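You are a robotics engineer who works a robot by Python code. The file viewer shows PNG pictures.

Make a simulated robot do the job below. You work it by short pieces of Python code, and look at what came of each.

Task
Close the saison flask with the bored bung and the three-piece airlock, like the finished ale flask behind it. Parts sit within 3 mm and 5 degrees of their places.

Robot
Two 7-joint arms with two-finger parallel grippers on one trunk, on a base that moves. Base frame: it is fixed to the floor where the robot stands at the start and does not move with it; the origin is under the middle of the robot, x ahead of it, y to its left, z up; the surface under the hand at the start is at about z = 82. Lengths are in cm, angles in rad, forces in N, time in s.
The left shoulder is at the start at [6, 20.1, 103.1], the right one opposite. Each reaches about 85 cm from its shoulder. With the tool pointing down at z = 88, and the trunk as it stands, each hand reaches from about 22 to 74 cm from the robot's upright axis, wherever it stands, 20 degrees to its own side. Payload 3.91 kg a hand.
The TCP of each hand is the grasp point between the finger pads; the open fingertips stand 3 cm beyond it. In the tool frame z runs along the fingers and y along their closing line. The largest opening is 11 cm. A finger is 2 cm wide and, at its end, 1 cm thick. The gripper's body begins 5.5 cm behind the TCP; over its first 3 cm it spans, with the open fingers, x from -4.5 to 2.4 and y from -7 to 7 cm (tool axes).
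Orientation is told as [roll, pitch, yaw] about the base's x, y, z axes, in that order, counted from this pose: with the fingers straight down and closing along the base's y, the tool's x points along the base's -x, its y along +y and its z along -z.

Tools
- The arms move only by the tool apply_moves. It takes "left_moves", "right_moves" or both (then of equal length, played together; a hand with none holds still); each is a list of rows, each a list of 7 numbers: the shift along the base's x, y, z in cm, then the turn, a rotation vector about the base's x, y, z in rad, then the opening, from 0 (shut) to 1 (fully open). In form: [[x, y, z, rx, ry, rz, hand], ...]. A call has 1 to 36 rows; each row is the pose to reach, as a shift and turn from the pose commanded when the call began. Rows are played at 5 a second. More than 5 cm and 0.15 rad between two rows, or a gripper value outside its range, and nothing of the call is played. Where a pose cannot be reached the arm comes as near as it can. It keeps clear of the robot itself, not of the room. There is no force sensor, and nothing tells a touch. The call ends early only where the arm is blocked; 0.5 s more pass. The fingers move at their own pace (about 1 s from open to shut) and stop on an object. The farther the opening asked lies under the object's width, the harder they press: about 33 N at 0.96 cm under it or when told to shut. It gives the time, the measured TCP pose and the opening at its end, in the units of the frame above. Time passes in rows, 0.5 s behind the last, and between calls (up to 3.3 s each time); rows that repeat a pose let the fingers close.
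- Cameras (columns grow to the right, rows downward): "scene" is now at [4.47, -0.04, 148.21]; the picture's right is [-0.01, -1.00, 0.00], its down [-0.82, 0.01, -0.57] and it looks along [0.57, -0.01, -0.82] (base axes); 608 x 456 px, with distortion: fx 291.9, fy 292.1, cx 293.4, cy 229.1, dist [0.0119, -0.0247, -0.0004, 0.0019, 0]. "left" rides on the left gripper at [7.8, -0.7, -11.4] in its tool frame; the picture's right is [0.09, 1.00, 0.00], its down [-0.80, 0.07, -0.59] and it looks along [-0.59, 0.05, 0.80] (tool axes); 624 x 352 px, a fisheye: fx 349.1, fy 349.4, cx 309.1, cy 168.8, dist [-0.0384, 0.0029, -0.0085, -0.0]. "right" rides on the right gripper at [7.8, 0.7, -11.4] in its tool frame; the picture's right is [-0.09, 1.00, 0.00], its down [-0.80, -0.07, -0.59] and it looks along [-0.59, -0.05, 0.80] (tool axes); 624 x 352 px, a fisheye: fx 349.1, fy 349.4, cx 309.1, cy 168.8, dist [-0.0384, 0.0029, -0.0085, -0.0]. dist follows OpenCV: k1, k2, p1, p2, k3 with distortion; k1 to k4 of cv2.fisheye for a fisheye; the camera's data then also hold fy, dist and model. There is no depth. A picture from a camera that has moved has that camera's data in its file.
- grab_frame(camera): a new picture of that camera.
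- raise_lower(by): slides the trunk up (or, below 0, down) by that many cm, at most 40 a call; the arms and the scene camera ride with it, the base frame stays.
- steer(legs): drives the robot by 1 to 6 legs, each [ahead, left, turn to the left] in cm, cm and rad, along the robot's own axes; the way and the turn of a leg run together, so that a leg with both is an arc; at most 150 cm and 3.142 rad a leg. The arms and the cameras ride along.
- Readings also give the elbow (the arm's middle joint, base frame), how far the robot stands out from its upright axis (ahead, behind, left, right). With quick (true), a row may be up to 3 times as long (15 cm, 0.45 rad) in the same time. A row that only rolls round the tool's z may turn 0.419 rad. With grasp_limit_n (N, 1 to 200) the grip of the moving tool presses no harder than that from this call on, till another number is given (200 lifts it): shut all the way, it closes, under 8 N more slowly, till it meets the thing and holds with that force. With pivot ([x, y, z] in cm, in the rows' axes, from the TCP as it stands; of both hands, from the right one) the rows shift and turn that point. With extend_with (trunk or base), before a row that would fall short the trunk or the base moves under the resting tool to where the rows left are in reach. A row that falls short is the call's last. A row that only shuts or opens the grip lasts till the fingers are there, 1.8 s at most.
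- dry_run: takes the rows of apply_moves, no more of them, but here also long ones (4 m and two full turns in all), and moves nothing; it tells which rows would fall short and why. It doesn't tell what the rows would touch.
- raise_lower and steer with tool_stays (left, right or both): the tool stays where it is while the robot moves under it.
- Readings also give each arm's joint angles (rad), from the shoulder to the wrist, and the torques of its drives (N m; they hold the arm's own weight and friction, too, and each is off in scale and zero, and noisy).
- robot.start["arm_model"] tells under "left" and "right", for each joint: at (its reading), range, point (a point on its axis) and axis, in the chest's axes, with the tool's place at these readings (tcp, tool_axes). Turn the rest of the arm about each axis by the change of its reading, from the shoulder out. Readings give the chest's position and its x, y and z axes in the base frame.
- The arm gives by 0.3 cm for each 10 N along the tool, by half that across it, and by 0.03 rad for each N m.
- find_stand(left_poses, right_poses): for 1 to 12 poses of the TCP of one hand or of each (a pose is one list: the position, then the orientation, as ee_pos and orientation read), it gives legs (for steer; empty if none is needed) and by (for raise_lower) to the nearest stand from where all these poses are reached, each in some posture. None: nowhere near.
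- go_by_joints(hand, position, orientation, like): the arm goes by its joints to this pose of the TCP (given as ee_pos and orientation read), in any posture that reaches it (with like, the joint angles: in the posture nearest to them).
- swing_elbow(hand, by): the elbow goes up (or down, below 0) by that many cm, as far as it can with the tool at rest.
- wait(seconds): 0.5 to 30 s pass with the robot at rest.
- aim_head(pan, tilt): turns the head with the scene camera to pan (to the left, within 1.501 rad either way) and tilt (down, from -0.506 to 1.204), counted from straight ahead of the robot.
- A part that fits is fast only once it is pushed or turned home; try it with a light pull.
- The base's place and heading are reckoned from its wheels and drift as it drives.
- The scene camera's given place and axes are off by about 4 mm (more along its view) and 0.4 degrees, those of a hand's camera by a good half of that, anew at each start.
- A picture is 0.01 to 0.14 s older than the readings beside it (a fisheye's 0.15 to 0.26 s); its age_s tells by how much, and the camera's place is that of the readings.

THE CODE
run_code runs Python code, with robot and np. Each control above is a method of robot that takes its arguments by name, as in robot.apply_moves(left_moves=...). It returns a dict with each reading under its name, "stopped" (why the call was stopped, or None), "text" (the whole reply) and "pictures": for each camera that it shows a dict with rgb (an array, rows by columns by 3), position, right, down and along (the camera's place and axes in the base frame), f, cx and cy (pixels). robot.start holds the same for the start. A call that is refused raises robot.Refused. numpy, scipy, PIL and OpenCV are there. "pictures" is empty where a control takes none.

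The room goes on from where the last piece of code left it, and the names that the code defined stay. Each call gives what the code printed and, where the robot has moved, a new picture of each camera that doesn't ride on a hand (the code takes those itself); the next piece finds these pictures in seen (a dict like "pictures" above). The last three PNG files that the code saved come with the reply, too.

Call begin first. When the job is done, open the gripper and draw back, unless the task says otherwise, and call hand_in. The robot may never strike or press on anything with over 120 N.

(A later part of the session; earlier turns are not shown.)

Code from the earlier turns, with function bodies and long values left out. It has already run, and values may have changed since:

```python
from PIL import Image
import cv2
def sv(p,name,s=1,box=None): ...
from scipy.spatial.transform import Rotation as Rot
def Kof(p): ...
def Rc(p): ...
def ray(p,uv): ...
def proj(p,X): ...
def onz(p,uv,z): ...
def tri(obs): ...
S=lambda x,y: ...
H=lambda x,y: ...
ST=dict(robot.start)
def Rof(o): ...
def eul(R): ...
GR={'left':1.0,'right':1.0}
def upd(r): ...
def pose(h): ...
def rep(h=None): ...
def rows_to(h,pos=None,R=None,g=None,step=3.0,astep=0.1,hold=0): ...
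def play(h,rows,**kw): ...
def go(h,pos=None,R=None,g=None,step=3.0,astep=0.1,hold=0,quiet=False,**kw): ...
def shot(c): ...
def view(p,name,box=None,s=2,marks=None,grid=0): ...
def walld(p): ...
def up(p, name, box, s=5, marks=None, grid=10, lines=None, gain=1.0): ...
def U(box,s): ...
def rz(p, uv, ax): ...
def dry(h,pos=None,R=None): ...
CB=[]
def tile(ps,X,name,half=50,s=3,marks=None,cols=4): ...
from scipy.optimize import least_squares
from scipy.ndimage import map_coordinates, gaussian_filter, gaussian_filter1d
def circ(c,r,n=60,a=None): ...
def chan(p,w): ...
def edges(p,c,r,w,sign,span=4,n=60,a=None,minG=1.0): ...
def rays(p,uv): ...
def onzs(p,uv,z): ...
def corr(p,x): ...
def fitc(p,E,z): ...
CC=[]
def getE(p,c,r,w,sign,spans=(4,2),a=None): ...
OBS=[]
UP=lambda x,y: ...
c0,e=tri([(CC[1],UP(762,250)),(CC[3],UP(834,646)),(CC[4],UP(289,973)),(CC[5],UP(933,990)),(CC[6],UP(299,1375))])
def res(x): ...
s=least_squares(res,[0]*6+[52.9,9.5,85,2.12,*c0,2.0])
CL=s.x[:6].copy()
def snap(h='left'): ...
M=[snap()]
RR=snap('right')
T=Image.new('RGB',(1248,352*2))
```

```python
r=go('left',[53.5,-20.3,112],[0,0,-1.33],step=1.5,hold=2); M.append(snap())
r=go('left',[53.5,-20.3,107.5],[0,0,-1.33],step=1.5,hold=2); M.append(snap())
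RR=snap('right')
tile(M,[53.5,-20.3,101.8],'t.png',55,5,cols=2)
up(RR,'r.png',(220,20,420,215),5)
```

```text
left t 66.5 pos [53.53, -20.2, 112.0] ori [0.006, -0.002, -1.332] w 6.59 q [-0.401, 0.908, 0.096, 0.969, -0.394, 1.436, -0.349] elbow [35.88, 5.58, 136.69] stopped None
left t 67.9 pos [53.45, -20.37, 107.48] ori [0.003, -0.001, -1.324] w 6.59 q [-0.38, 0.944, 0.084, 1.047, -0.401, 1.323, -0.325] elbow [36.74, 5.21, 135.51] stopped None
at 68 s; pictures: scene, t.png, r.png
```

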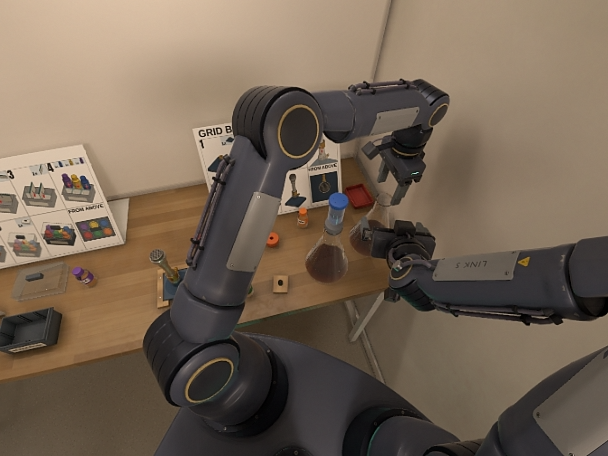

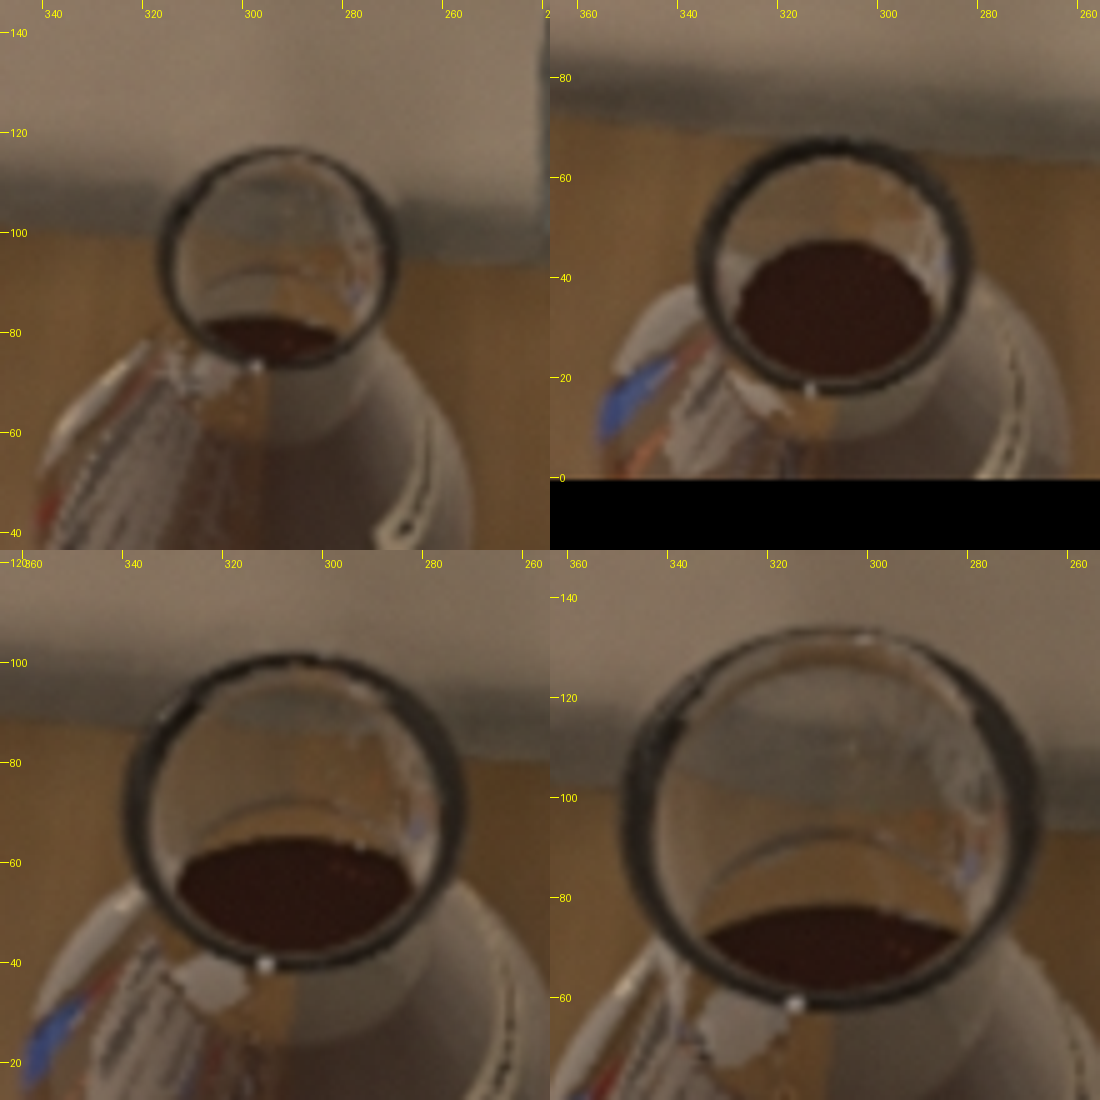

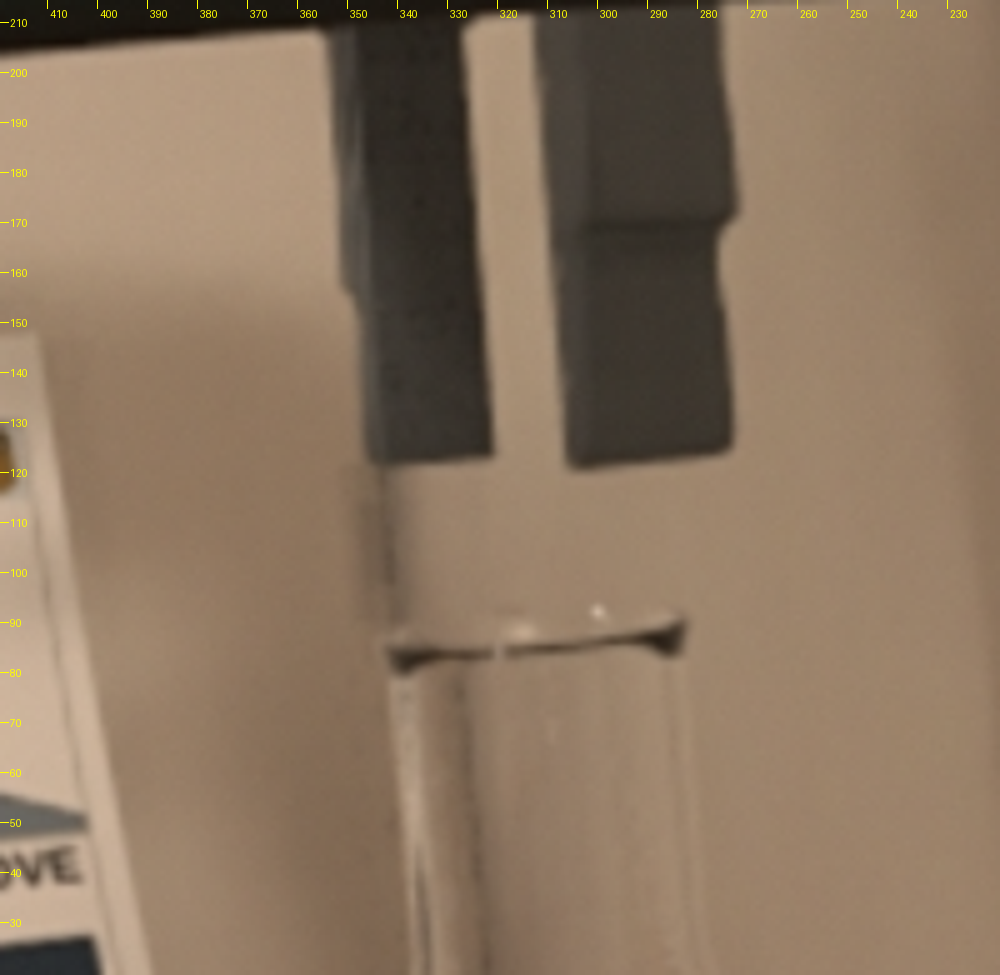

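```python
EM=[]
for p in M:
    E,x,sd=getE(p,[53.5,-20.25,101.8],2.22,[.33,.33,.33],1,(3.5,2)); print(x,round(sd,3),len(E)); EM.append(E)
def fit3(ps,Es,x0):
    def res(x):
        out=[]
        for p,E in zip(ps,Es):
            X=onzs(p,E,x[2]); out+=list(np.linalg.norm(X[:,:2]-x[:2],axis=1)-x[3])
        return np.array(out)
    s=least_squares(res,x0,loss='soft_l1',f_scale=0.04); 
    for p,E in zip(ps,Es): print('   ',fitc(p,E,s.x[2]))
    return s.x
MO=fit3(M,EM,[53.5,-20.3,101.8,2.2]); print(MO)
u3=U((220,20,420,215),5)
print(rz(RR,u3(385,649),MO),rz(RR,u3(688,623),MO))
# fingertips seen from the side
tp,Rt=pose('left')
for sg,a,b in [(1,u3(368,464),u3(495,457)),(-1,u3(567,469),u3(733,452))]:
    ax=tp+Rt@np.array([0,sg*3.6,0]); print(ax,rz(RR,a,ax),rz(RR,b,ax))
tile(M,[53.5,-20.3,101.8],'t.png',55,5,cols=2,marks=EM)
r=go('left',[53.5,-20,118],[0,0,-1.33],step=2.5,quiet=True)
r=go('left',[54,2,118],[0,0,-1.33],quiet=True)
r=go('left',[53,9.5,105],[0,0,-0.6],quiet=True)
r=go('left',[53,9.5,93],[0,0,-0.6],hold=2)
```

```text
[ 53.4   -20.633   2.286] 0.033 51
[ 53.325 -20.42    2.276] 0.035 56
[ 53.36  -20.191   2.193] 0.049 23
[ 53.428 -20.328   2.216] 0.035 39
    (array([ 53.316, -20.259,   2.22 ]), 0.03164047763545329)
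    (array([ 53.249, -20.191,   2.206]), 0.03354118601910429)
    (array([ 53.257, -19.901,   2.106]), 0.04669669238538612)
    (array([ 53.295, -19.96 ,   2.105]), 0.033618072675299746)
[ 53.276 -20.157 102.66    2.205]
(2.0, 101.58) (-2.48, 101.63)
[ 56.941 -19.491 107.491] (1.06, 104.23) (-1.07, 104.19)
[ 49.959 -21.249 107.469] (0.84, 104.16) (-1.32, 104.21)
left t 75.8 pos [52.93, 9.59, 92.98] ori [0.009, -0.003, -0.6] w 6.59 q [0.03, 0.628, -0.197, 1.868, -0.412, 0.621, -0.023] elbow [37.16, 19.08, 138.96] stopped None
at 76 s; pictures: scene, t.png
```

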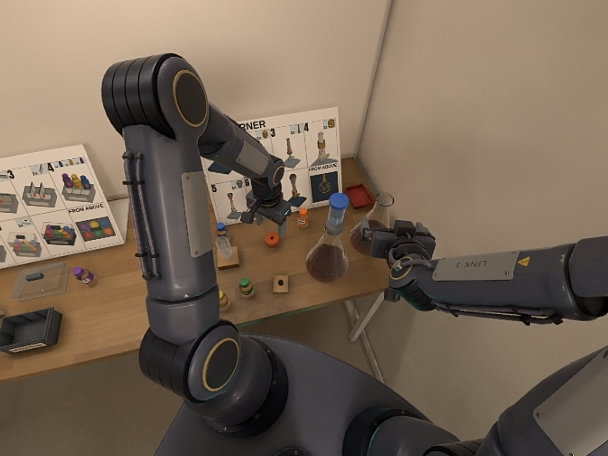

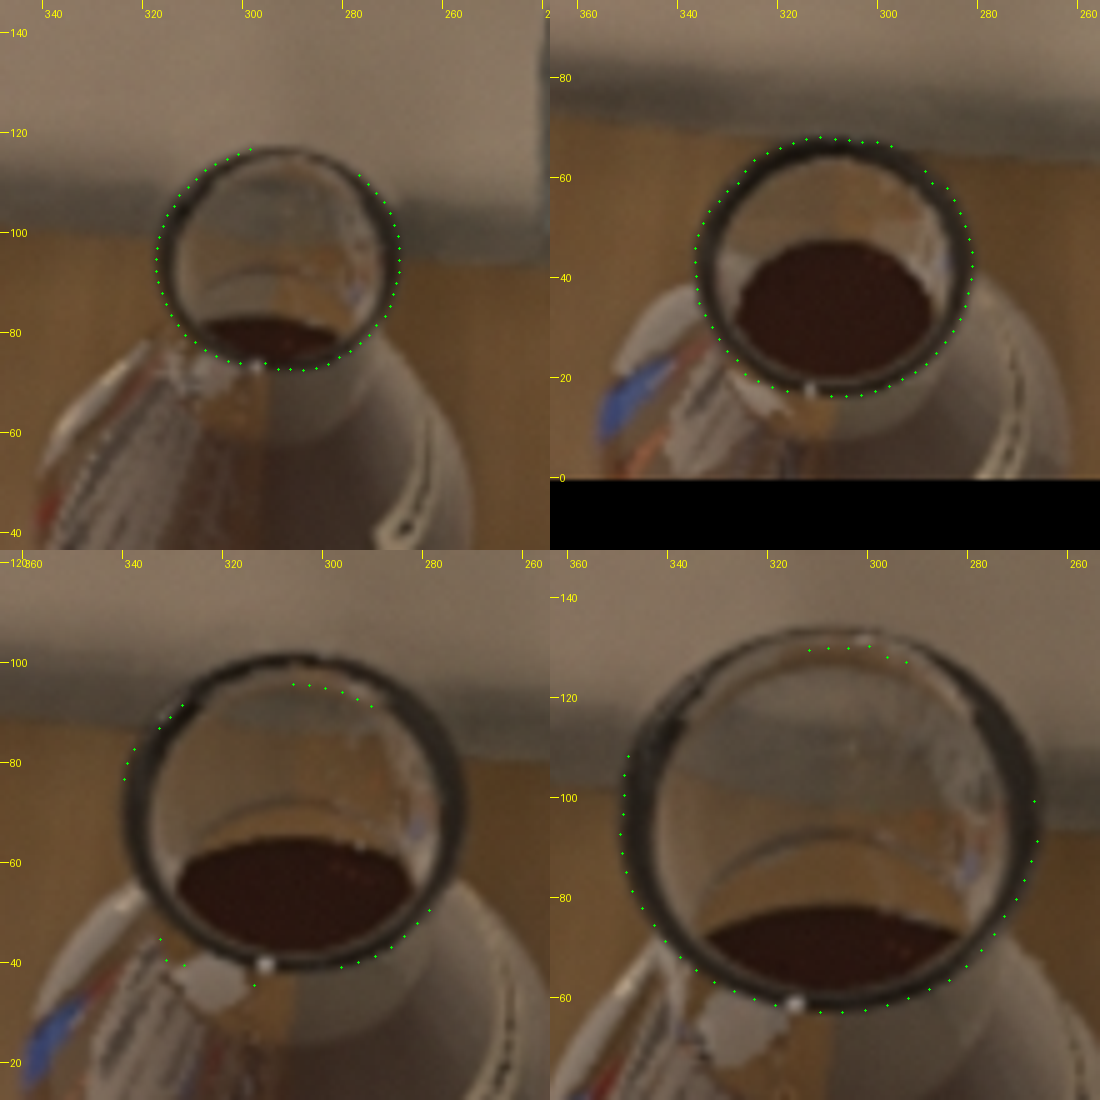

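```python
EM=[]
for p in M:
    E,x,sd=getE(p,[53.4,-20.5,101.8],2.27,[.33,.33,.33],1,(2.5,1.8)); print(x,round(sd,3),len(E)); EM.append(E)
MO=fit3(M,EM,[53.5,-20.3,101.8,2.2]); print(MO)
p=snap(); E,x,sd=getE(p,[52.97,9.45,85.1],2.12,[1,-.3,0],-1,(3,2)); print('bung',x,sd)
def fine(h,pos,R,tol=0.07,n=3,step=1.0,**kw):
    for i in range(n):
        go(h,pos,R,step=step,hold=1,quiet=True,**kw)
        p,Rt=pose(h)
        if np.abs(p-pos).max()<tol and np.linalg.norm(Rot.from_matrix(Rof(R)@Rt.T).as_rotvec())<0.006: break
    rep(h)
fine('left',[52.97,9.45,88.6],[0,0,-0.6])
p=snap(); E,x,sd=getE(p,[52.97,9.45,85.1],2.12,[1,-.3,0],-1,(3,2)); print('bung',x,sd,p['Rt'].T@(np.r_[x[:2],85.1]-p['tcp']))
up(p,'l.png',(180,20,440,215),4,marks=E)
```

```text
[ 53.402 -20.652   2.293] 0.04 60
[ 53.323 -20.424   2.277] 0.041 59
[ 53.246 -20.574   2.301] 0.029 54
[ 53.451 -20.478   2.319] 0.032 57
    (array([ 53.315, -20.26 ,   2.224]), 0.03888580190720043)
    (array([ 53.243, -20.184,   2.204]), 0.03981797120480884)
    (array([ 53.142, -20.254,   2.206]), 0.027506245491886756)
    (array([ 53.311, -20.085,   2.198]), 0.029871920150880336)
[ 53.259 -20.196 102.701   2.212]
bung [53.034  9.422  2.142] 0.015348622305987438
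left t 78.4 pos [53.02, 9.55, 88.67] ori [0.004, 0.003, -0.601] w 6.59 q [0.063, 0.742, -0.211, 1.854, -0.422, 0.518, -0.019] elbow [39.64, 17.69, 136.33] stopped None
bung [53.073  9.498  2.125] 0.020878837079684978 [-0.084 -0.027  3.57 ]
at 78 s; pictures: scene, l.png
```

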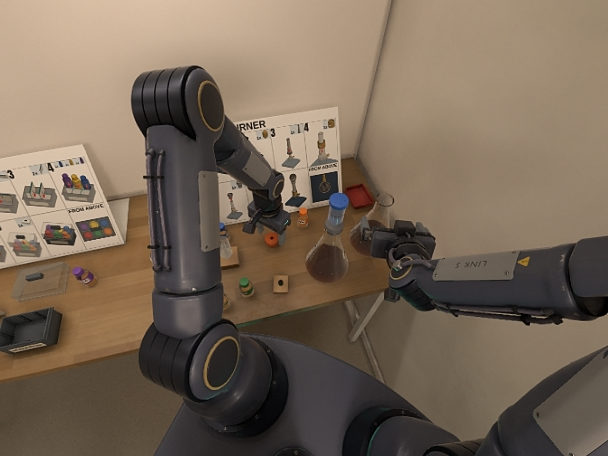

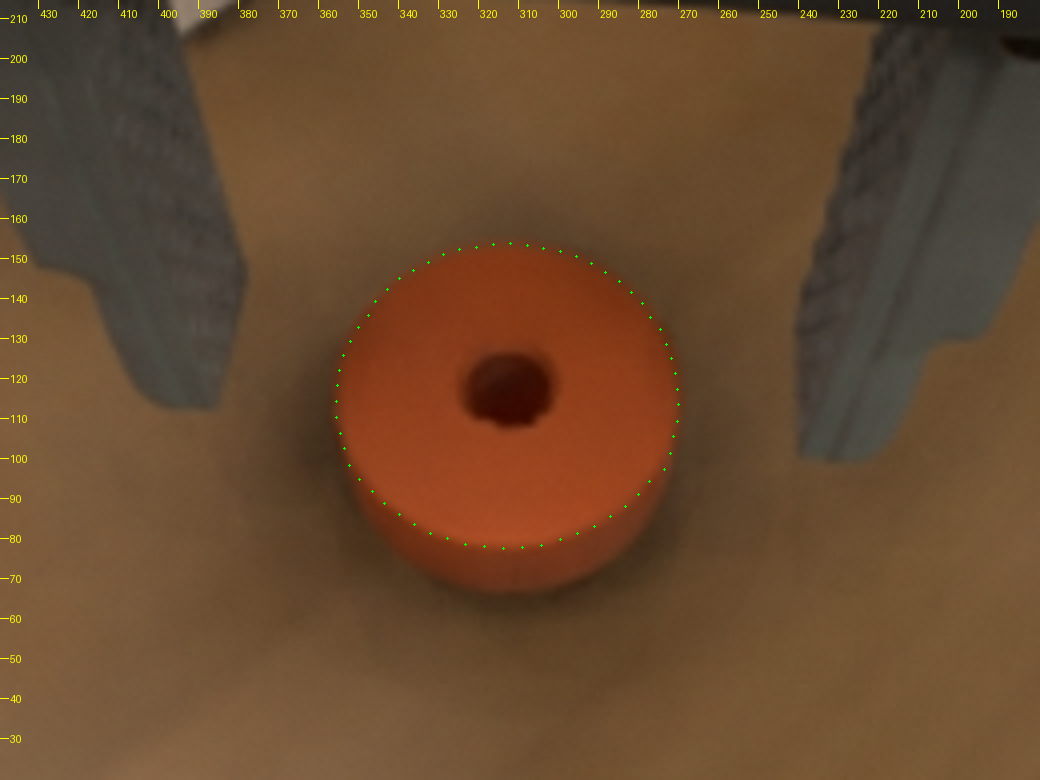

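```python
def tpt(p,v): return p['tcp']+p['Rt']@np.array(v,float)
print(proj(p,[tpt(p,[sx,sy*3.3,3]) for sy in (1,-1) for sx in (1,-1)]))
def rel(h,d=(0,0,0),rv=(0,0,0),g=None,n=1,hold=0,quiet=False,**kw):
    g=GR[h] if g is None else g
    rows=[[float(x)*(i+1)/n for x in list(d)+list(rv)]+[float(g)] for i in range(n)]; rows+=[rows[-1]]*hold
    r=play(h,rows,**kw)
    if not quiet: rep(h)
    return r
rel('left',[0.03,-0.04,-1.72],n=3,g=0.5)
rel('left',g=0.0,hold=3,grasp_limit_n=30)
p=snap(); E,x,sd=getE(p,[53.05,9.5,85.1],2.12,[1,-.3,0],-1,(3,2)); print('bung',x,sd,p['Rt'].T@(np.r_[x[:2],85.1]-p['tcp']))
rel('left',[0,0,4],n=4)
p2=snap(); E2,x,sd=getE(p2,tpt(p2,[0,0,1.85]),2.12,[1,-.3,0],-1,(3,2)); print('bung',x,sd)
up(p,'l.png',(220,40,400,215),4,marks=E); up(p2,'l2.png',(220,40,400,215),4,marks=E)
```

```text
[[384.503 109.467]
 [376.669 144.568]
 [245.069  97.923]
 [245.134 134.499]]
left t 79.5 pos [53.09, 9.53, 86.69] ori [0.007, -0.002, -0.599] w 5.49 q [0.07, 0.791, -0.222, 1.845, -0.431, 0.469, -0.01] elbow [40.7, 17.0, 135.07] stopped None
left t 80.8 pos [52.92, 9.56, 86.95] ori [0.006, 0.003, -0.6] w 4.18 q [0.072, 0.789, -0.22, 1.845, -0.429, 0.475, -0.014] elbow [40.7, 17.0, 135.07] stopped None
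bung [53.068  9.506  2.117] 0.03491857091694486 [-0.159  0.028  1.85 ]
left t 82.1 pos [52.86, 9.53, 91.05] ori [0.008, 0.0, -0.602] w 4.18 q [0.047, 0.679, -0.206, 1.862, -0.415, 0.574, -0.028] elbow [38.22, 18.39, 137.89] stopped None
bung [52.885  9.605  2.055] 0.022481426985472446
at 82 s; pictures: scene, l.png, l2.png
```

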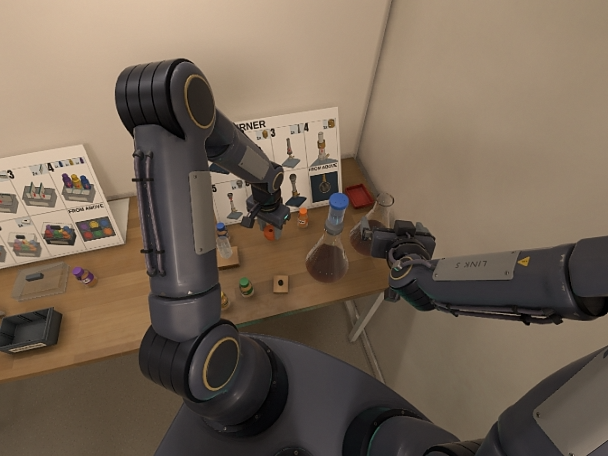

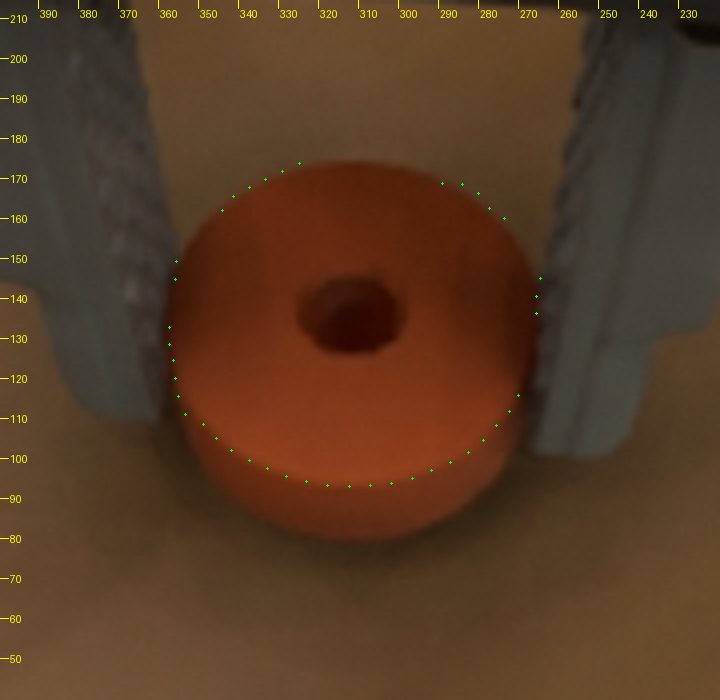

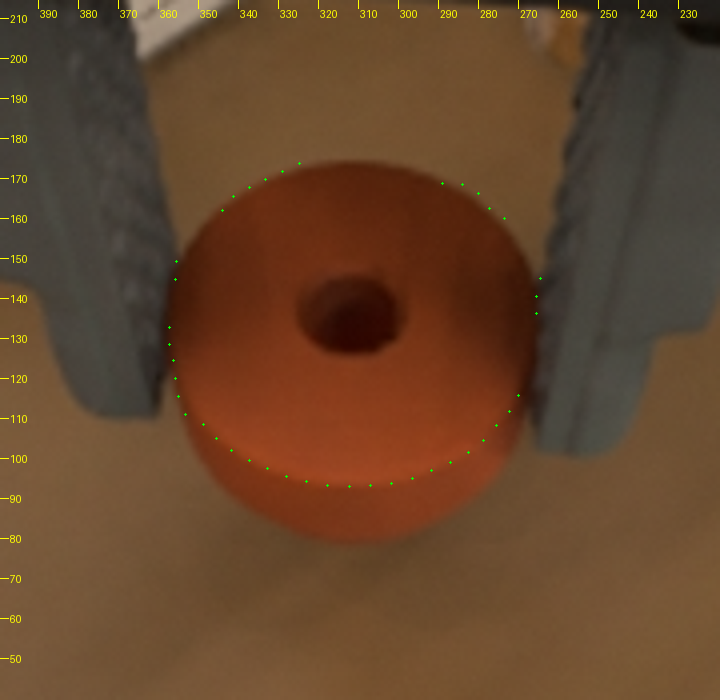

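```python
r=go('left',[53.5,9,119],[0,0,-1.33],quiet=True)
r=go('left',[54,-8,119],[0,0,-1.33],quiet=True)
r=go('left',[53.3,-20.3,116],[0,0,-1.33],step=2,quiet=True)
r=go('left',[53.3,-20.3,110],[0,0,-1.33],step=1.5,hold=1)
p=snap(); up(p,'l0.png',(220,20,400,215),4)
fine('left',[53.3,-20.3,108],[0,0,-1.33],tol=0.15)
p=snap(); q=snap('right')
up(p,'l.png',(220,20,400,215),4); up(q,'r.png',(250,50,380,180),7)
```

```text
left t 90.4 pos [53.33, -20.27, 110.03] ori [0.001, 0.01, -1.33] w 4.18 q [-0.387, 0.925, 0.108, 1.002, -0.408, 1.401, -0.33] elbow [36.56, 5.53, 135.81] stopped None
left t 92.4 pos [53.39, -20.24, 108.16] ori [0.004, 0.0, -1.329] w 4.18 q [-0.377, 0.934, 0.105, 1.045, -0.414, 1.34, -0.323] elbow [36.73, 5.58, 135.85] stopped None
at 92 s; pictures: scene, l0.png, l.png, r.png
```

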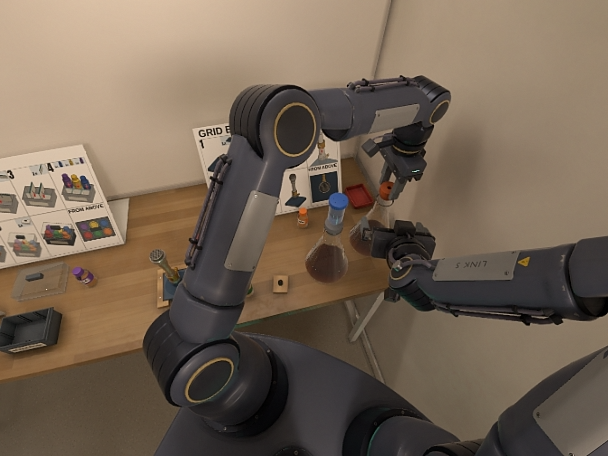

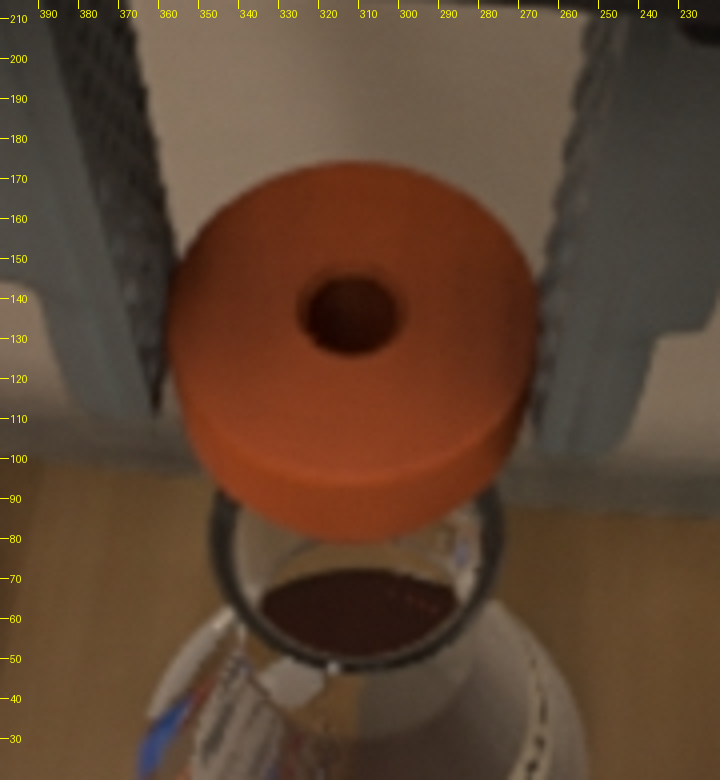

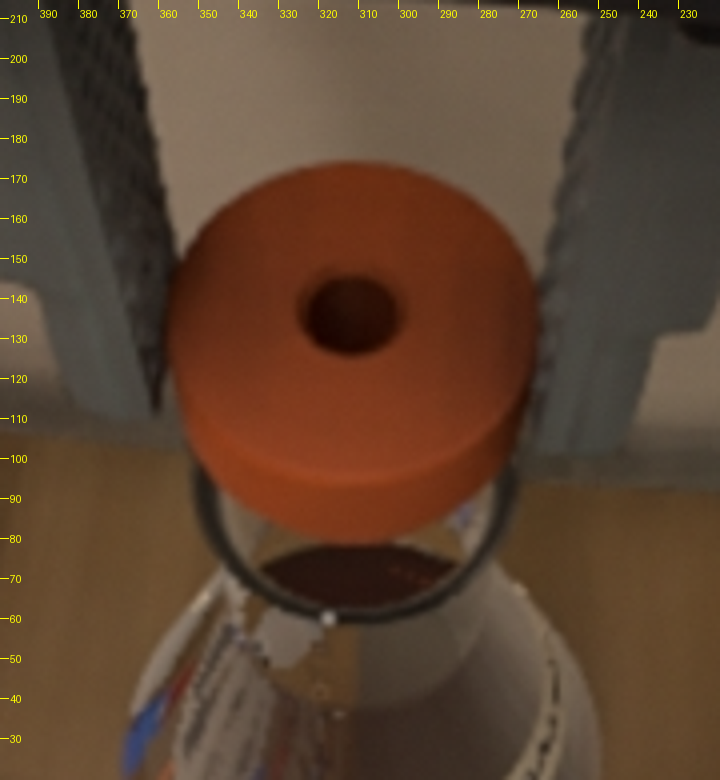

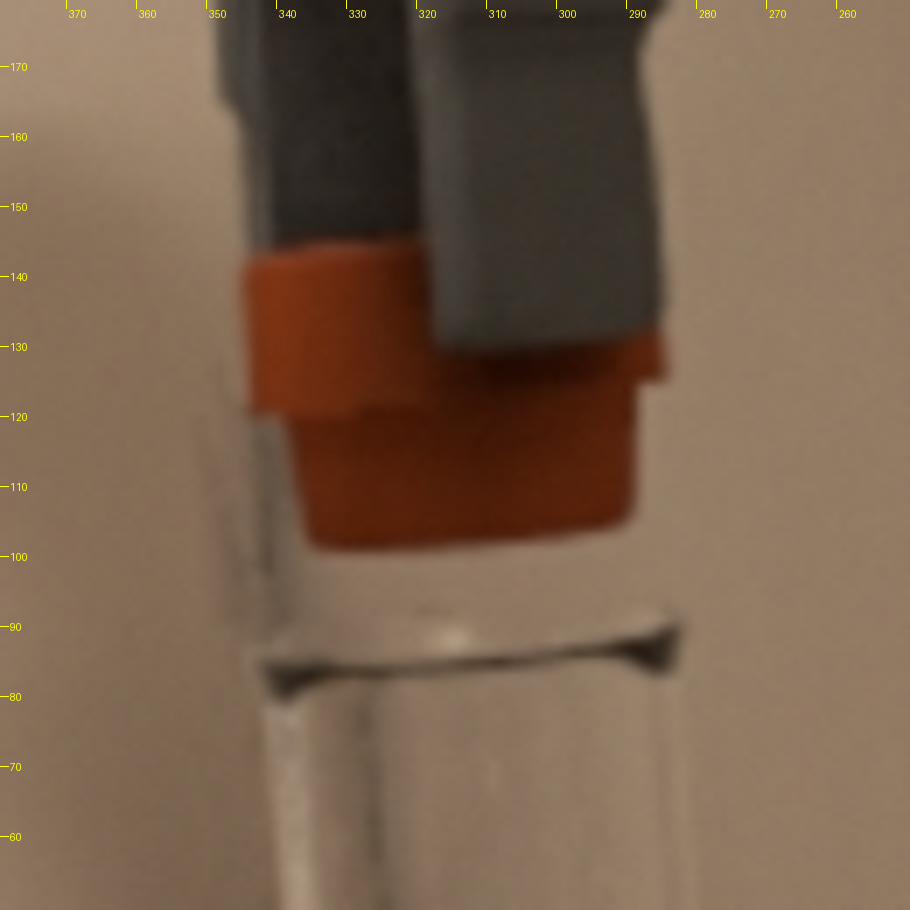

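```python
from PIL import ImageDraw
def rect(p,ax,z0,z1,half=3.0,ppc=100):
    h=np.array(ax[:2])-p['position'][:2]; h/=np.linalg.norm(h); rt=np.array([h[1],-h[0]])
    s=np.arange(-half,half+1e-6,1/ppc); z=np.arange(z1,z0-1e-6,-1/ppc)
    Sg,Z=np.meshgrid(s,z); X=np.c_[ax[0]+rt[0]*Sg.ravel(),ax[1]+rt[1]*Sg.ravel(),Z.ravel()]
    u=proj(p,X).astype(np.float32)
    im=cv2.remap(p['rgb'],u[:,0].reshape(Sg.shape),u[:,1].reshape(Sg.shape),cv2.INTER_CUBIC)
    return dict(im=im,s=s,z=z,rt=rt,ppc=ppc)
def rim(Rr,gain=1.3):
    im=Image.fromarray(np.clip(Rr['im']*float(gain),0,255).astype(np.uint8)); d=ImageDraw.Draw(im); s,z,ppc=Rr['s'],Rr['z'],Rr['ppc']
    for v in np.arange(np.ceil(s[0]),s[-1],.5):
        x=(v-s[0])*ppc; d.line([x,0,x,8],fill=(255,255,0)); d.text((x+2,8),'%g'%v,fill=(255,255,0))
    for v in np.arange(np.ceil(z[-1]),z[0],.5):
        y=(z[0]-v)*ppc; d.line([0,y,8,y],fill=(255,255,0)); d.text((10,y-5),'%g'%v,fill=(255,255,0))
    for y in range(0,im.height,8): d.point([-s[0]*ppc,y],fill=(0,255,0))
    return im
def lr(Rr,za,zb,c,r,w=(.33,.33,.33),sign=0,span=0.25):
    # left and right silhouette edges in a height band; sign +1: brighter outside
    I=(Rr['im'].astype(float)@np.array(w))[(Rr['z']>=za)&(Rr['z']<=zb)].mean(0); g=gaussian_filter1d(I,3,order=1); s=Rr['s']; out=[]
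    for k in(-1,1):
        m=np.abs(s-(c+k*r))<span; gg=np.abs(g) if sign==0 else g*k*sign
        out.append(s[m][np.argmax(gg[m])])
    return round((out[0]+out[1])/2,3),round((out[1]-out[0]),3)
def vedge(Rr,sa,sb,z,span=0.3,w=(.33,.33,.33),sign=0):
    I=(Rr['im'].astype(float)@np.array(w))[:,(Rr['s']>=sa)&(Rr['s']<=sb)].mean(1); g=gaussian_filter1d(I,3,order=1)
    m=np.abs(Rr['z']-z)<span; gg=np.abs(g) if sign==0 else g*sign
    return round(Rr['z'][m][np.argmax(gg[m])],3)
def side(ims,name):
    T=Image.new('RGB',(sum(i.width for i in ims),max(i.height for i in ims))); x=0
    for i in ims: T.paste(i,(x,0)); x+=i.width
    T.save(name)
AX=np.array([53.3,-20.4])
a=rect(q,AX,99,107); b=rect(p,AX,96,110,ppc=60)
print(a['rt'],b['rt'])
print('rim',lr(a,101.45,101.62,0,2.2,sign=1),'neck',lr(a,100,101,0,2.1),'plug',lr(a,103.0,103.3,0,1.7,sign=1),lr(a,103.7,104.1,0,1.75,sign=1),'head',lr(a,104.4,104.7,0,2.15,sign=1))
side([rim(a),rim(b,1.6)],'t.png')
an=np.arctan2(*(p['position'][1::-1]-AX[::-1]))+np.linspace(-1.6,1.6,40)
E,x,sd=getE(p,[53.35,-20.45,102.1],2.26,[.33,.33,.33],1,(3,2),a=an); print('rim',x,sd,len(E),p['Rt'].T@(np.r_[x[:2],102.1]-p['tcp']))
c=tpt(p,[-.05,0,1.8]);E2,x,sd=getE(p,c,2.1,[1,-1,0],-1,(3,2)); print('bung',x,sd,len(E2),p['Rt'].T@(np.r_[x[:2],c[2]]-p['tcp']))
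up(p,'l.png',(220,20,400,215),4,marks=np.r_[E,E2])
```

```text
[-0.172 -0.985] [-0.948 -0.317]
rim (np.float64(-0.015), np.float64(4.45)) neck (np.float64(-0.125), np.float64(4.27)) plug (np.float64(0.115), np.float64(3.51)) (np.float64(0.11), np.float64(3.68)) head (np.float64(0.08), np.float64(4.36))
rim [ 53.589 -20.446   2.234] 0.02077133550686121 38 [-0.248  0.119  6.061]
bung [ 53.568 -20.468   2.121] 0.021123332046230233 47 [-0.264  0.112  1.8  ]
at 92 s; pictures: t.png, l.png
```

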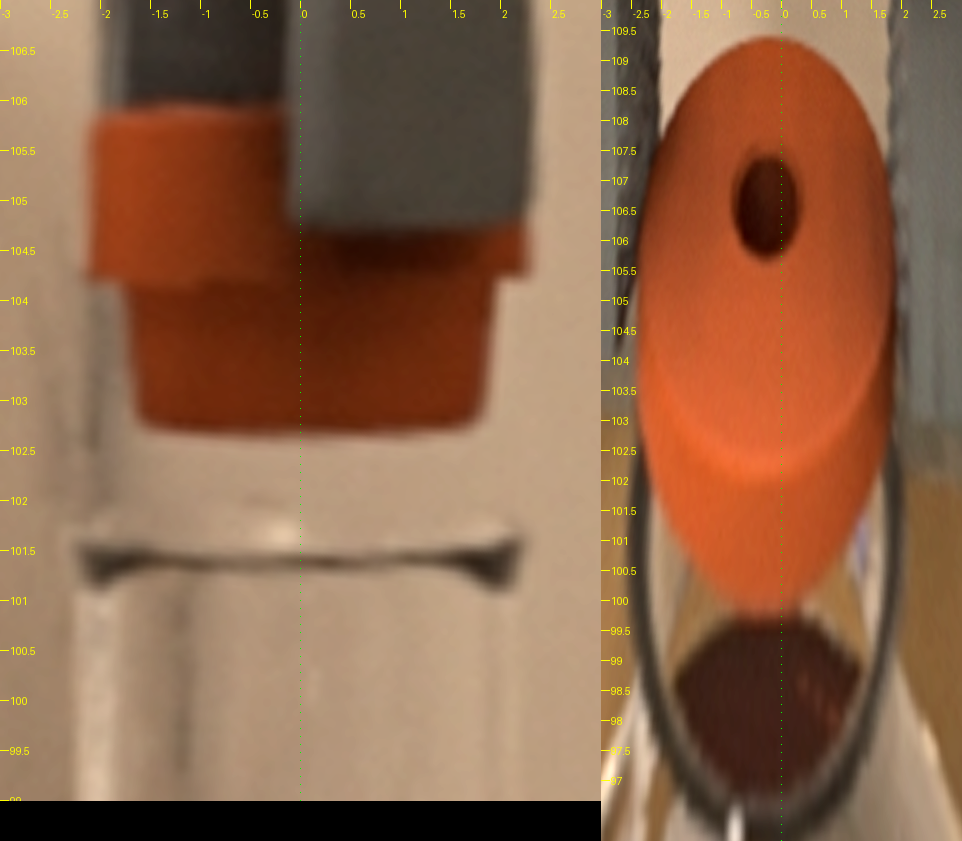

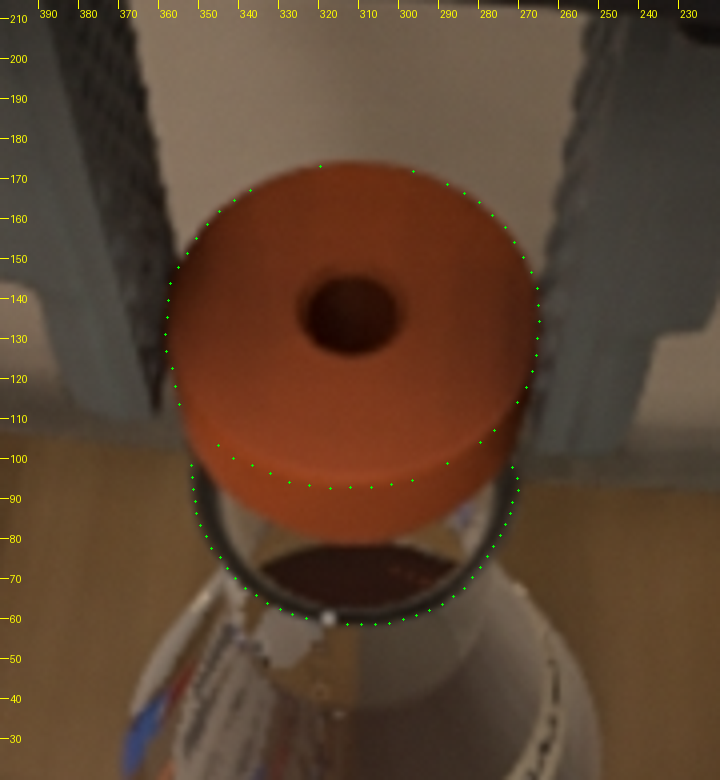

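```python
Q0=q; ims=[]
def sidev(z0=99,z1=107,half=3,ppc=70):
    q=shot('right'); q2=dict(Q0); q2['rgb']=q['rgb']; return rect(q2,AX,z0,z1,half,ppc)
def tq(): print('   tq',ST['left_joint torques'],'elbow',ST['left_elbow'],'chest',ST['chest position'])
tq()
rel('left',[-0.03,0.12,-0.7],n=2,hold=1); tq(); a=sidev(); ims.append(rim(a))
print('rim',lr(a,101.45,101.62,0,2.2,sign=1),'plug',lr(a,102.4,103.1,0,1.75,sign=1),'bot',vedge(a,-1,1,102.0))
rel('left',[0,0,-0.8],n=3,hold=1); tq(); a=sidev(); ims.append(rim(a))
print('rim',lr(a,101.45,101.62,0,2.2,sign=1),'plug',lr(a,102.0,102.4,0,1.8,sign=1))
side(ims,'t.png')
```

```text
tq [-5.67, -16.85, 2.03, -6.31, 0.07, 0.12, -0.02] elbow [36.73, 5.58, 135.85] chest [1.25, 2.44, 113.41]
left t 93.2 pos [53.38, -20.15, 107.4] ori [0.004, 0.0, -1.329] w 4.18 q [-0.372, 0.939, 0.103, 1.059, -0.415, 1.321, -0.321] elbow [36.91, 5.5, 135.81] stopped None
   tq [-6.09, -17.17, 1.87, -6.45, 0.02, 0.12, 0.01] elbow [36.91, 5.5, 135.81] chest [1.26, 2.44, 113.41]
rim (np.float64(-0.014), np.float64(4.457)) plug (np.float64(-0.0), np.float64(3.514)) bot 102.114
left t 94.3 pos [53.34, -20.16, 106.59] ori [0.004, 0.0, -1.329] w 4.18 q [-0.368, 0.944, 0.101, 1.077, -0.419, 1.299, -0.316] elbow [37.36, 5.38, 135.43] stopped None
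   tq [-6.32, -17.41, 1.93, -6.44, 0.0, -0.04, 0.04] elbow [37.36, 5.38, 135.43] chest [1.26, 2.44, 113.41]
rim (np.float64(-0.014), np.float64(4.486)) plug (np.float64(-0.071), np.float64(3.629))
at 94 s; pictures: scene, t.png
```

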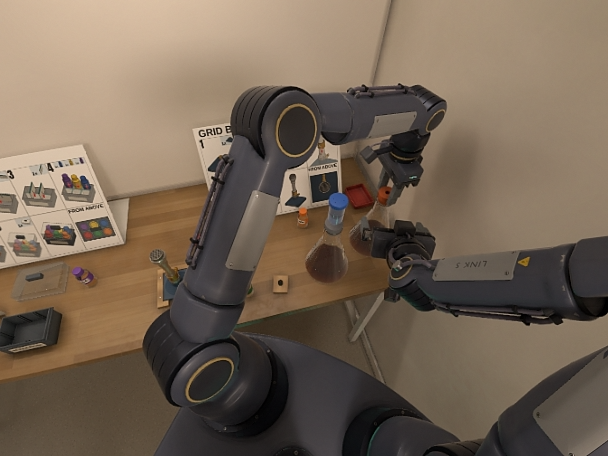

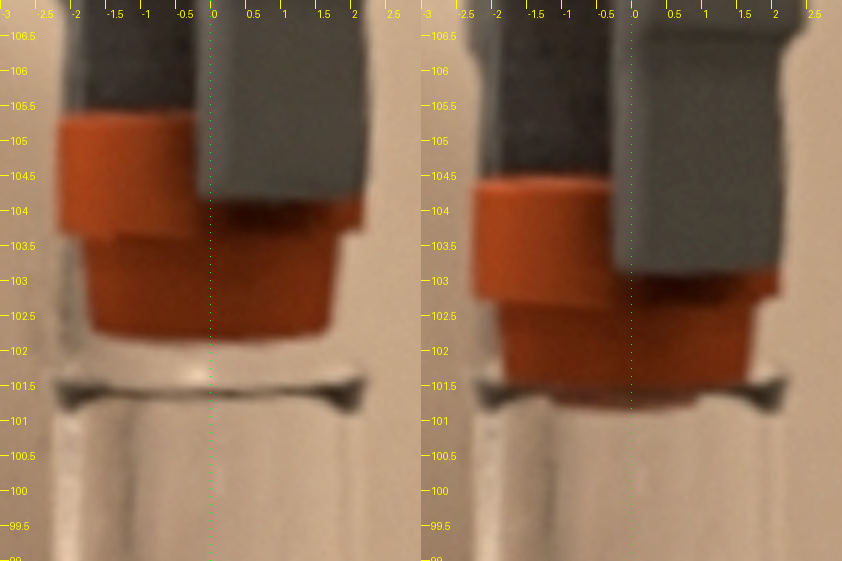

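```python
AM=robot.start['arm_model']
def fk(h,q):
    m=AM[h]; R=np.eye(3); t=np.zeros(3); pts=[];axs=[]
    for i in range(7):
        a=R@np.array(m['axis'][i]); a/=np.linalg.norm(a); pt=R@np.array(m['point'][i])+t
        pts.append(pt);axs.append(a)
        M_=Rot.from_rotvec(a*(q[i]-m['at'][i])).as_matrix(); R=M_@R; t=M_@(t-pt)+pt
    C=np.array(ST['chest axes']).T; c=np.array(ST['chest position'])
    tcp=C@(R@np.array(m['tcp'])+t)+c
    pts=[C@x+c for x in pts]; axs=[C@x for x in axs]
    J=np.array([np.cross(a,(tcp-x)/100) for a,x in zip(axs,pts)])
    return tcp,J
def tau(): return np.array(ST['left_joint torques'])
def force(t0):
    tcp,J=fk('left',ST['left_joint angles']); d=tau()-t0
    W=np.array([1/.35,1/.35,1/.2,1/.2,1/.08,1/.08,1/.05])
    F=-np.linalg.lstsq(J*W[:,None],d*W,rcond=None)[0]
    return F
T0=np.array([-6.1,-17.2,1.93,-6.42,0.03,0.07,0.01])
ims=[]
for d in ([0.01,-0.05,-0.5],[0,0,-0.4],[0,0,-0.3]):
    rel('left',d,n=2,hold=1); tq(); F=force(T0); print('F',F); a=sidev(99,106); ims.append(rim(a))
    print('head',lr(a,102.4,102.6,0,2.15,sign=1),'top',vedge(a,-1.8,-.6,103.7,0.7,w=(1,-1,0),sign=1))
    if F[2]>25: break
side(ims,'t.png')
```

```text
left t 95.2 pos [53.41, -20.3, 106.19] ori [0.004, 0.0, -1.329] w 4.18 q [-0.367, 0.951, 0.099, 1.079, -0.419, 1.288, -0.316] elbow [36.8, 5.48, 135.39] stopped None
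   tq [-5.8, -17.92, 1.83, -5.84, -0.05, -0.07, 0.07] elbow [36.8, 5.48, 135.39] chest [1.26, 2.44, 113.41]
F [-0.335 -0.012  0.452]
head (np.float64(0.071), np.float64(4.4)) top 104.071
left t 96.0 pos [53.31, -20.23, 105.83] ori [0.004, 0.001, -1.329] w 4.18 q [-0.367, 0.956, 0.098, 1.08, -0.421, 1.283, -0.314] elbow [37.08, 5.17, 135.0] stopped None
   tq [-5.99, -16.44, 1.87, -6.14, 0.03, -0.44, 0.05] elbow [37.08, 5.17, 135.0] chest [1.24, 2.46, 113.41]
F [-1.212  1.91   2.393]
head (np.float64(0.1), np.float64(4.429)) top 103.714
left t 96.8 pos [53.23, -20.3, 105.52] ori [0.004, 0.001, -1.329] w 4.18 q [-0.365, 0.958, 0.098, 1.086, -0.421, 1.278, -0.312] elbow [37.0, 5.25, 135.08] stopped None
   tq [-5.97, -16.01, 2.45, -6.09, 0.24, -0.46, 0.0] elbow [37.0, 5.25, 135.08] chest [1.24, 2.47, 113.41]
F [-0.445  2.607  2.64 ]
head (np.float64(0.136), np.float64(4.5)) top 103.543
at 97 s; pictures: scene, t.png
```

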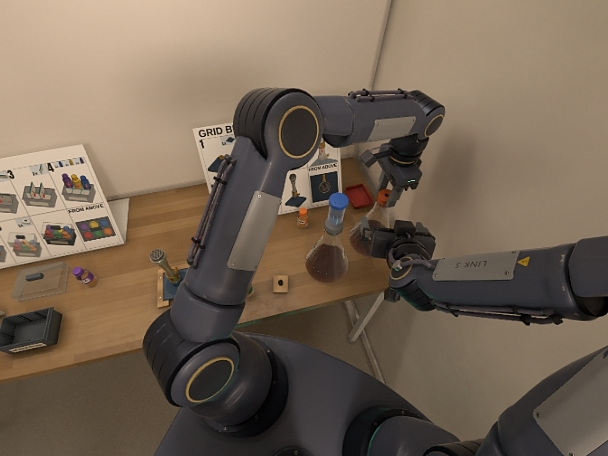

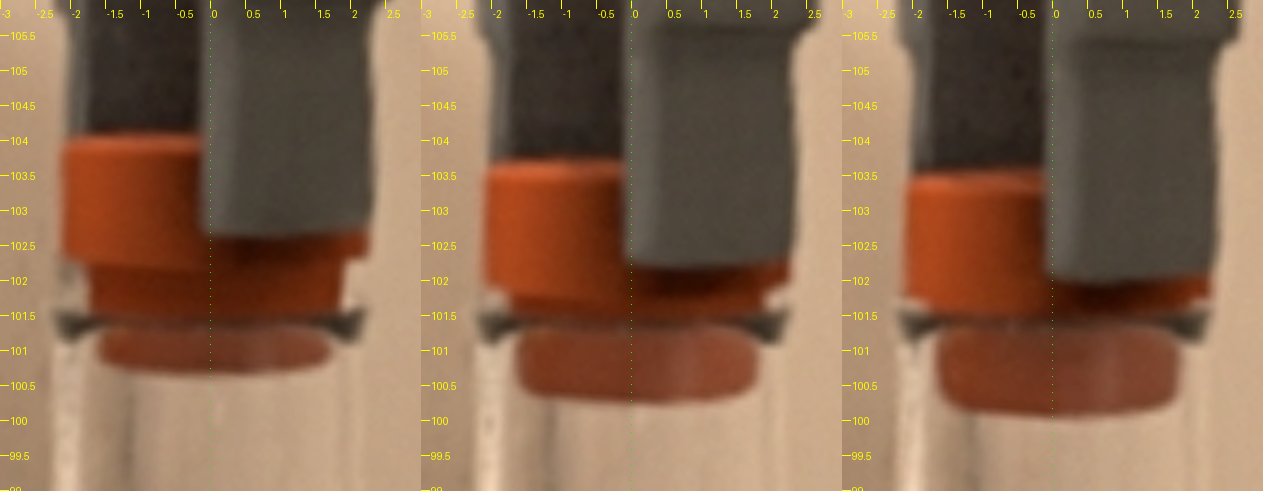

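```python
ims=[]
for d in ([0,0.1,0],[0,0,-0.25],[0,0,-0.25]):
    rel('left',d,n=1,hold=1); tq(); F=force(T0); print('F',F); a=sidev(99,106); ims.append(rim(a))
    print('rim',lr(a,101.35,101.5,0,2.2,sign=1),'head',lr(a,101.75,101.9,0,2.15,sign=1),'top',vedge(a,-1.8,-.6,103.5,0.7,w=(1,-1,0),sign=1),'bot',vedge(a,-1,1,100))
    if F[2]>20: break
side(ims,'t.png')
p=snap(); up(p,'l.png',(220,20,400,215),4)
```

```text
left t 97.2 pos [53.23, -20.29, 105.5] ori [0.004, -0.002, -1.329] w 4.18 q [-0.363, 0.955, 0.098, 1.091, -0.421, 1.272, -0.312] elbow [37.38, 5.42, 135.23] stopped None
   tq [-5.51, -16.73, 1.98, -5.08, 0.14, -0.06, 0.01] elbow [37.38, 5.42, 135.23] chest [1.25, 2.44, 113.41]
F [0.429 0.363 2.632]
rim (np.float64(0.014), np.float64(4.371)) head (np.float64(0.043), np.float64(4.4)) top 103.4 bot 99.886
left t 97.7 pos [53.23, -20.28, 105.5] ori [0.004, -0.002, -1.329] w 4.18 q [-0.363, 0.956, 0.098, 1.089, -0.421, 1.272, -0.314] elbow [37.29, 5.29, 135.18] stopped None
   tq [-3.84, -13.05, 0.96, -4.44, -0.08, -0.14, -0.05] elbow [37.29, 5.29, 135.18] chest [1.26, 2.44, 113.51]
F [-1.18   0.473  8.623]
rim (np.float64(-0.007), np.float64(4.386)) head (np.float64(0.029), np.float64(4.4)) top 103.386 bot 99.871
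left t 98.2 pos [53.18, -20.17, 105.63] ori [0.006, -0.002, -1.329] w 4.18 q [-0.363, 0.956, 0.098, 1.089, -0.421, 1.271, -0.314] elbow [37.31, 5.55, 135.18] stopped None
   tq [-3.86, -10.46, 1.05, -3.31, 0.13, -0.5, -0.02] elbow [37.31, 5.55, 135.18] chest [1.23, 2.49, 113.52]
F [-1.145  2.541 13.55 ]
rim (np.float64(-0.014), np.float64(4.4)) head (np.float64(0.029), np.float64(4.4)) top 103.371 bot 99.871
at 98 s; pictures: scene, t.png, l.png
```

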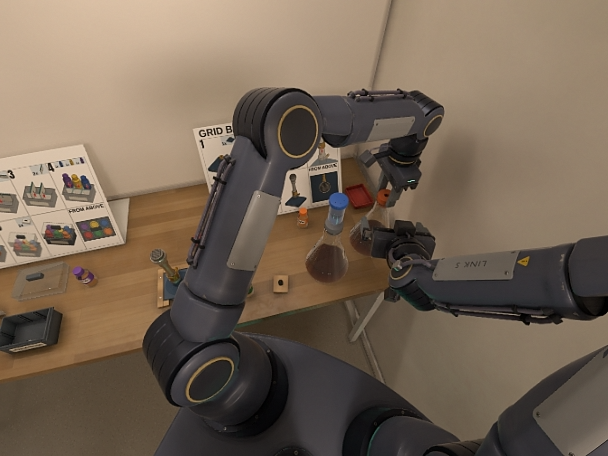

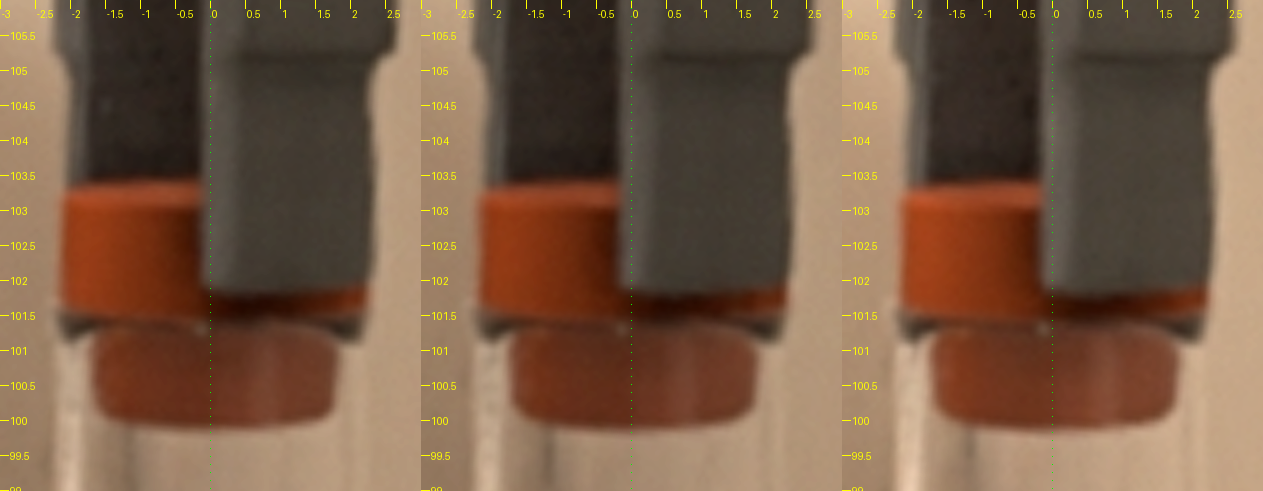

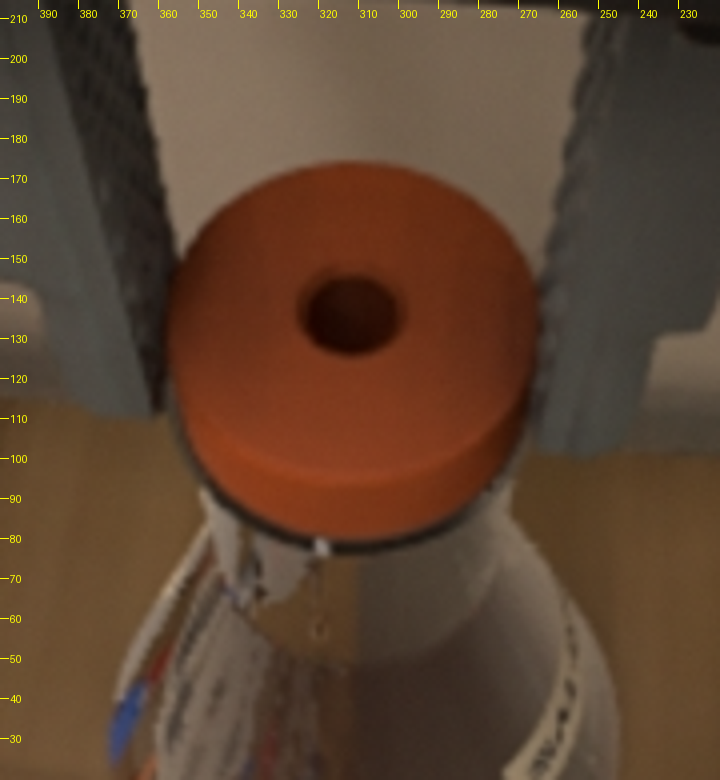

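```python
ims=[]
def st(d,n=1):
    rel('left',d,n=n,hold=1,quiet=True); F=force(T0); a=sidev(99,106,ppc=60); ims.append(rim(a))
    print(d,'pos',ST['left_ee_pos'],'F',F,'rim',lr(a,101.35,101.5,0,2.2,sign=1),'top',vedge(a,-1.8,-.6,103.5,0.7,w=(1,-1,0),sign=1),'bot',vedge(a,-1,1,100),'lip',vedge(a,-2.05,-1.9,101.15,sign=1))
    return F
F=st([0,0.04,-0.3]); F=st([0,0,-0.3])
F=st([0,0,0.8],2); F=st([0,0,0.3]); F=st([0,0,0.15])
side(ims[1:],'t.png')
```

```text
[0, 0.04, -0.3] pos [53.19, -20.17, 105.63] F [-2.421  2.736 18.858] rim (np.float64(0.017), np.float64(4.367)) top 103.4 bot 99.883 lip 101.117
[0, 0, -0.3] pos [53.19, -20.17, 105.63] F [-3.283  3.894 25.297] rim (np.float64(0.017), np.float64(4.367)) top 103.4 bot 99.883 lip 101.133
[0, 0, 0.8] pos [53.2, -20.17, 105.63] F [-2.759  1.289  9.187] rim (np.float64(-0.0), np.float64(4.367)) top 103.433 bot 99.933 lip 101.167
[0, 0, 0.3] pos [53.21, -20.18, 105.64] F [-2.131  0.395  3.071] rim (np.float64(0.008), np.float64(4.383)) top 103.383 bot 99.867 lip 101.083
[0, 0, 0.15] pos [53.19, -20.17, 105.63] F [-0.497 -1.164 -0.445] rim (np.float64(-0.008), np.float64(4.383)) top 103.367 bot 99.85 lip 101.1
at 101 s; pictures: scene, t.png
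```

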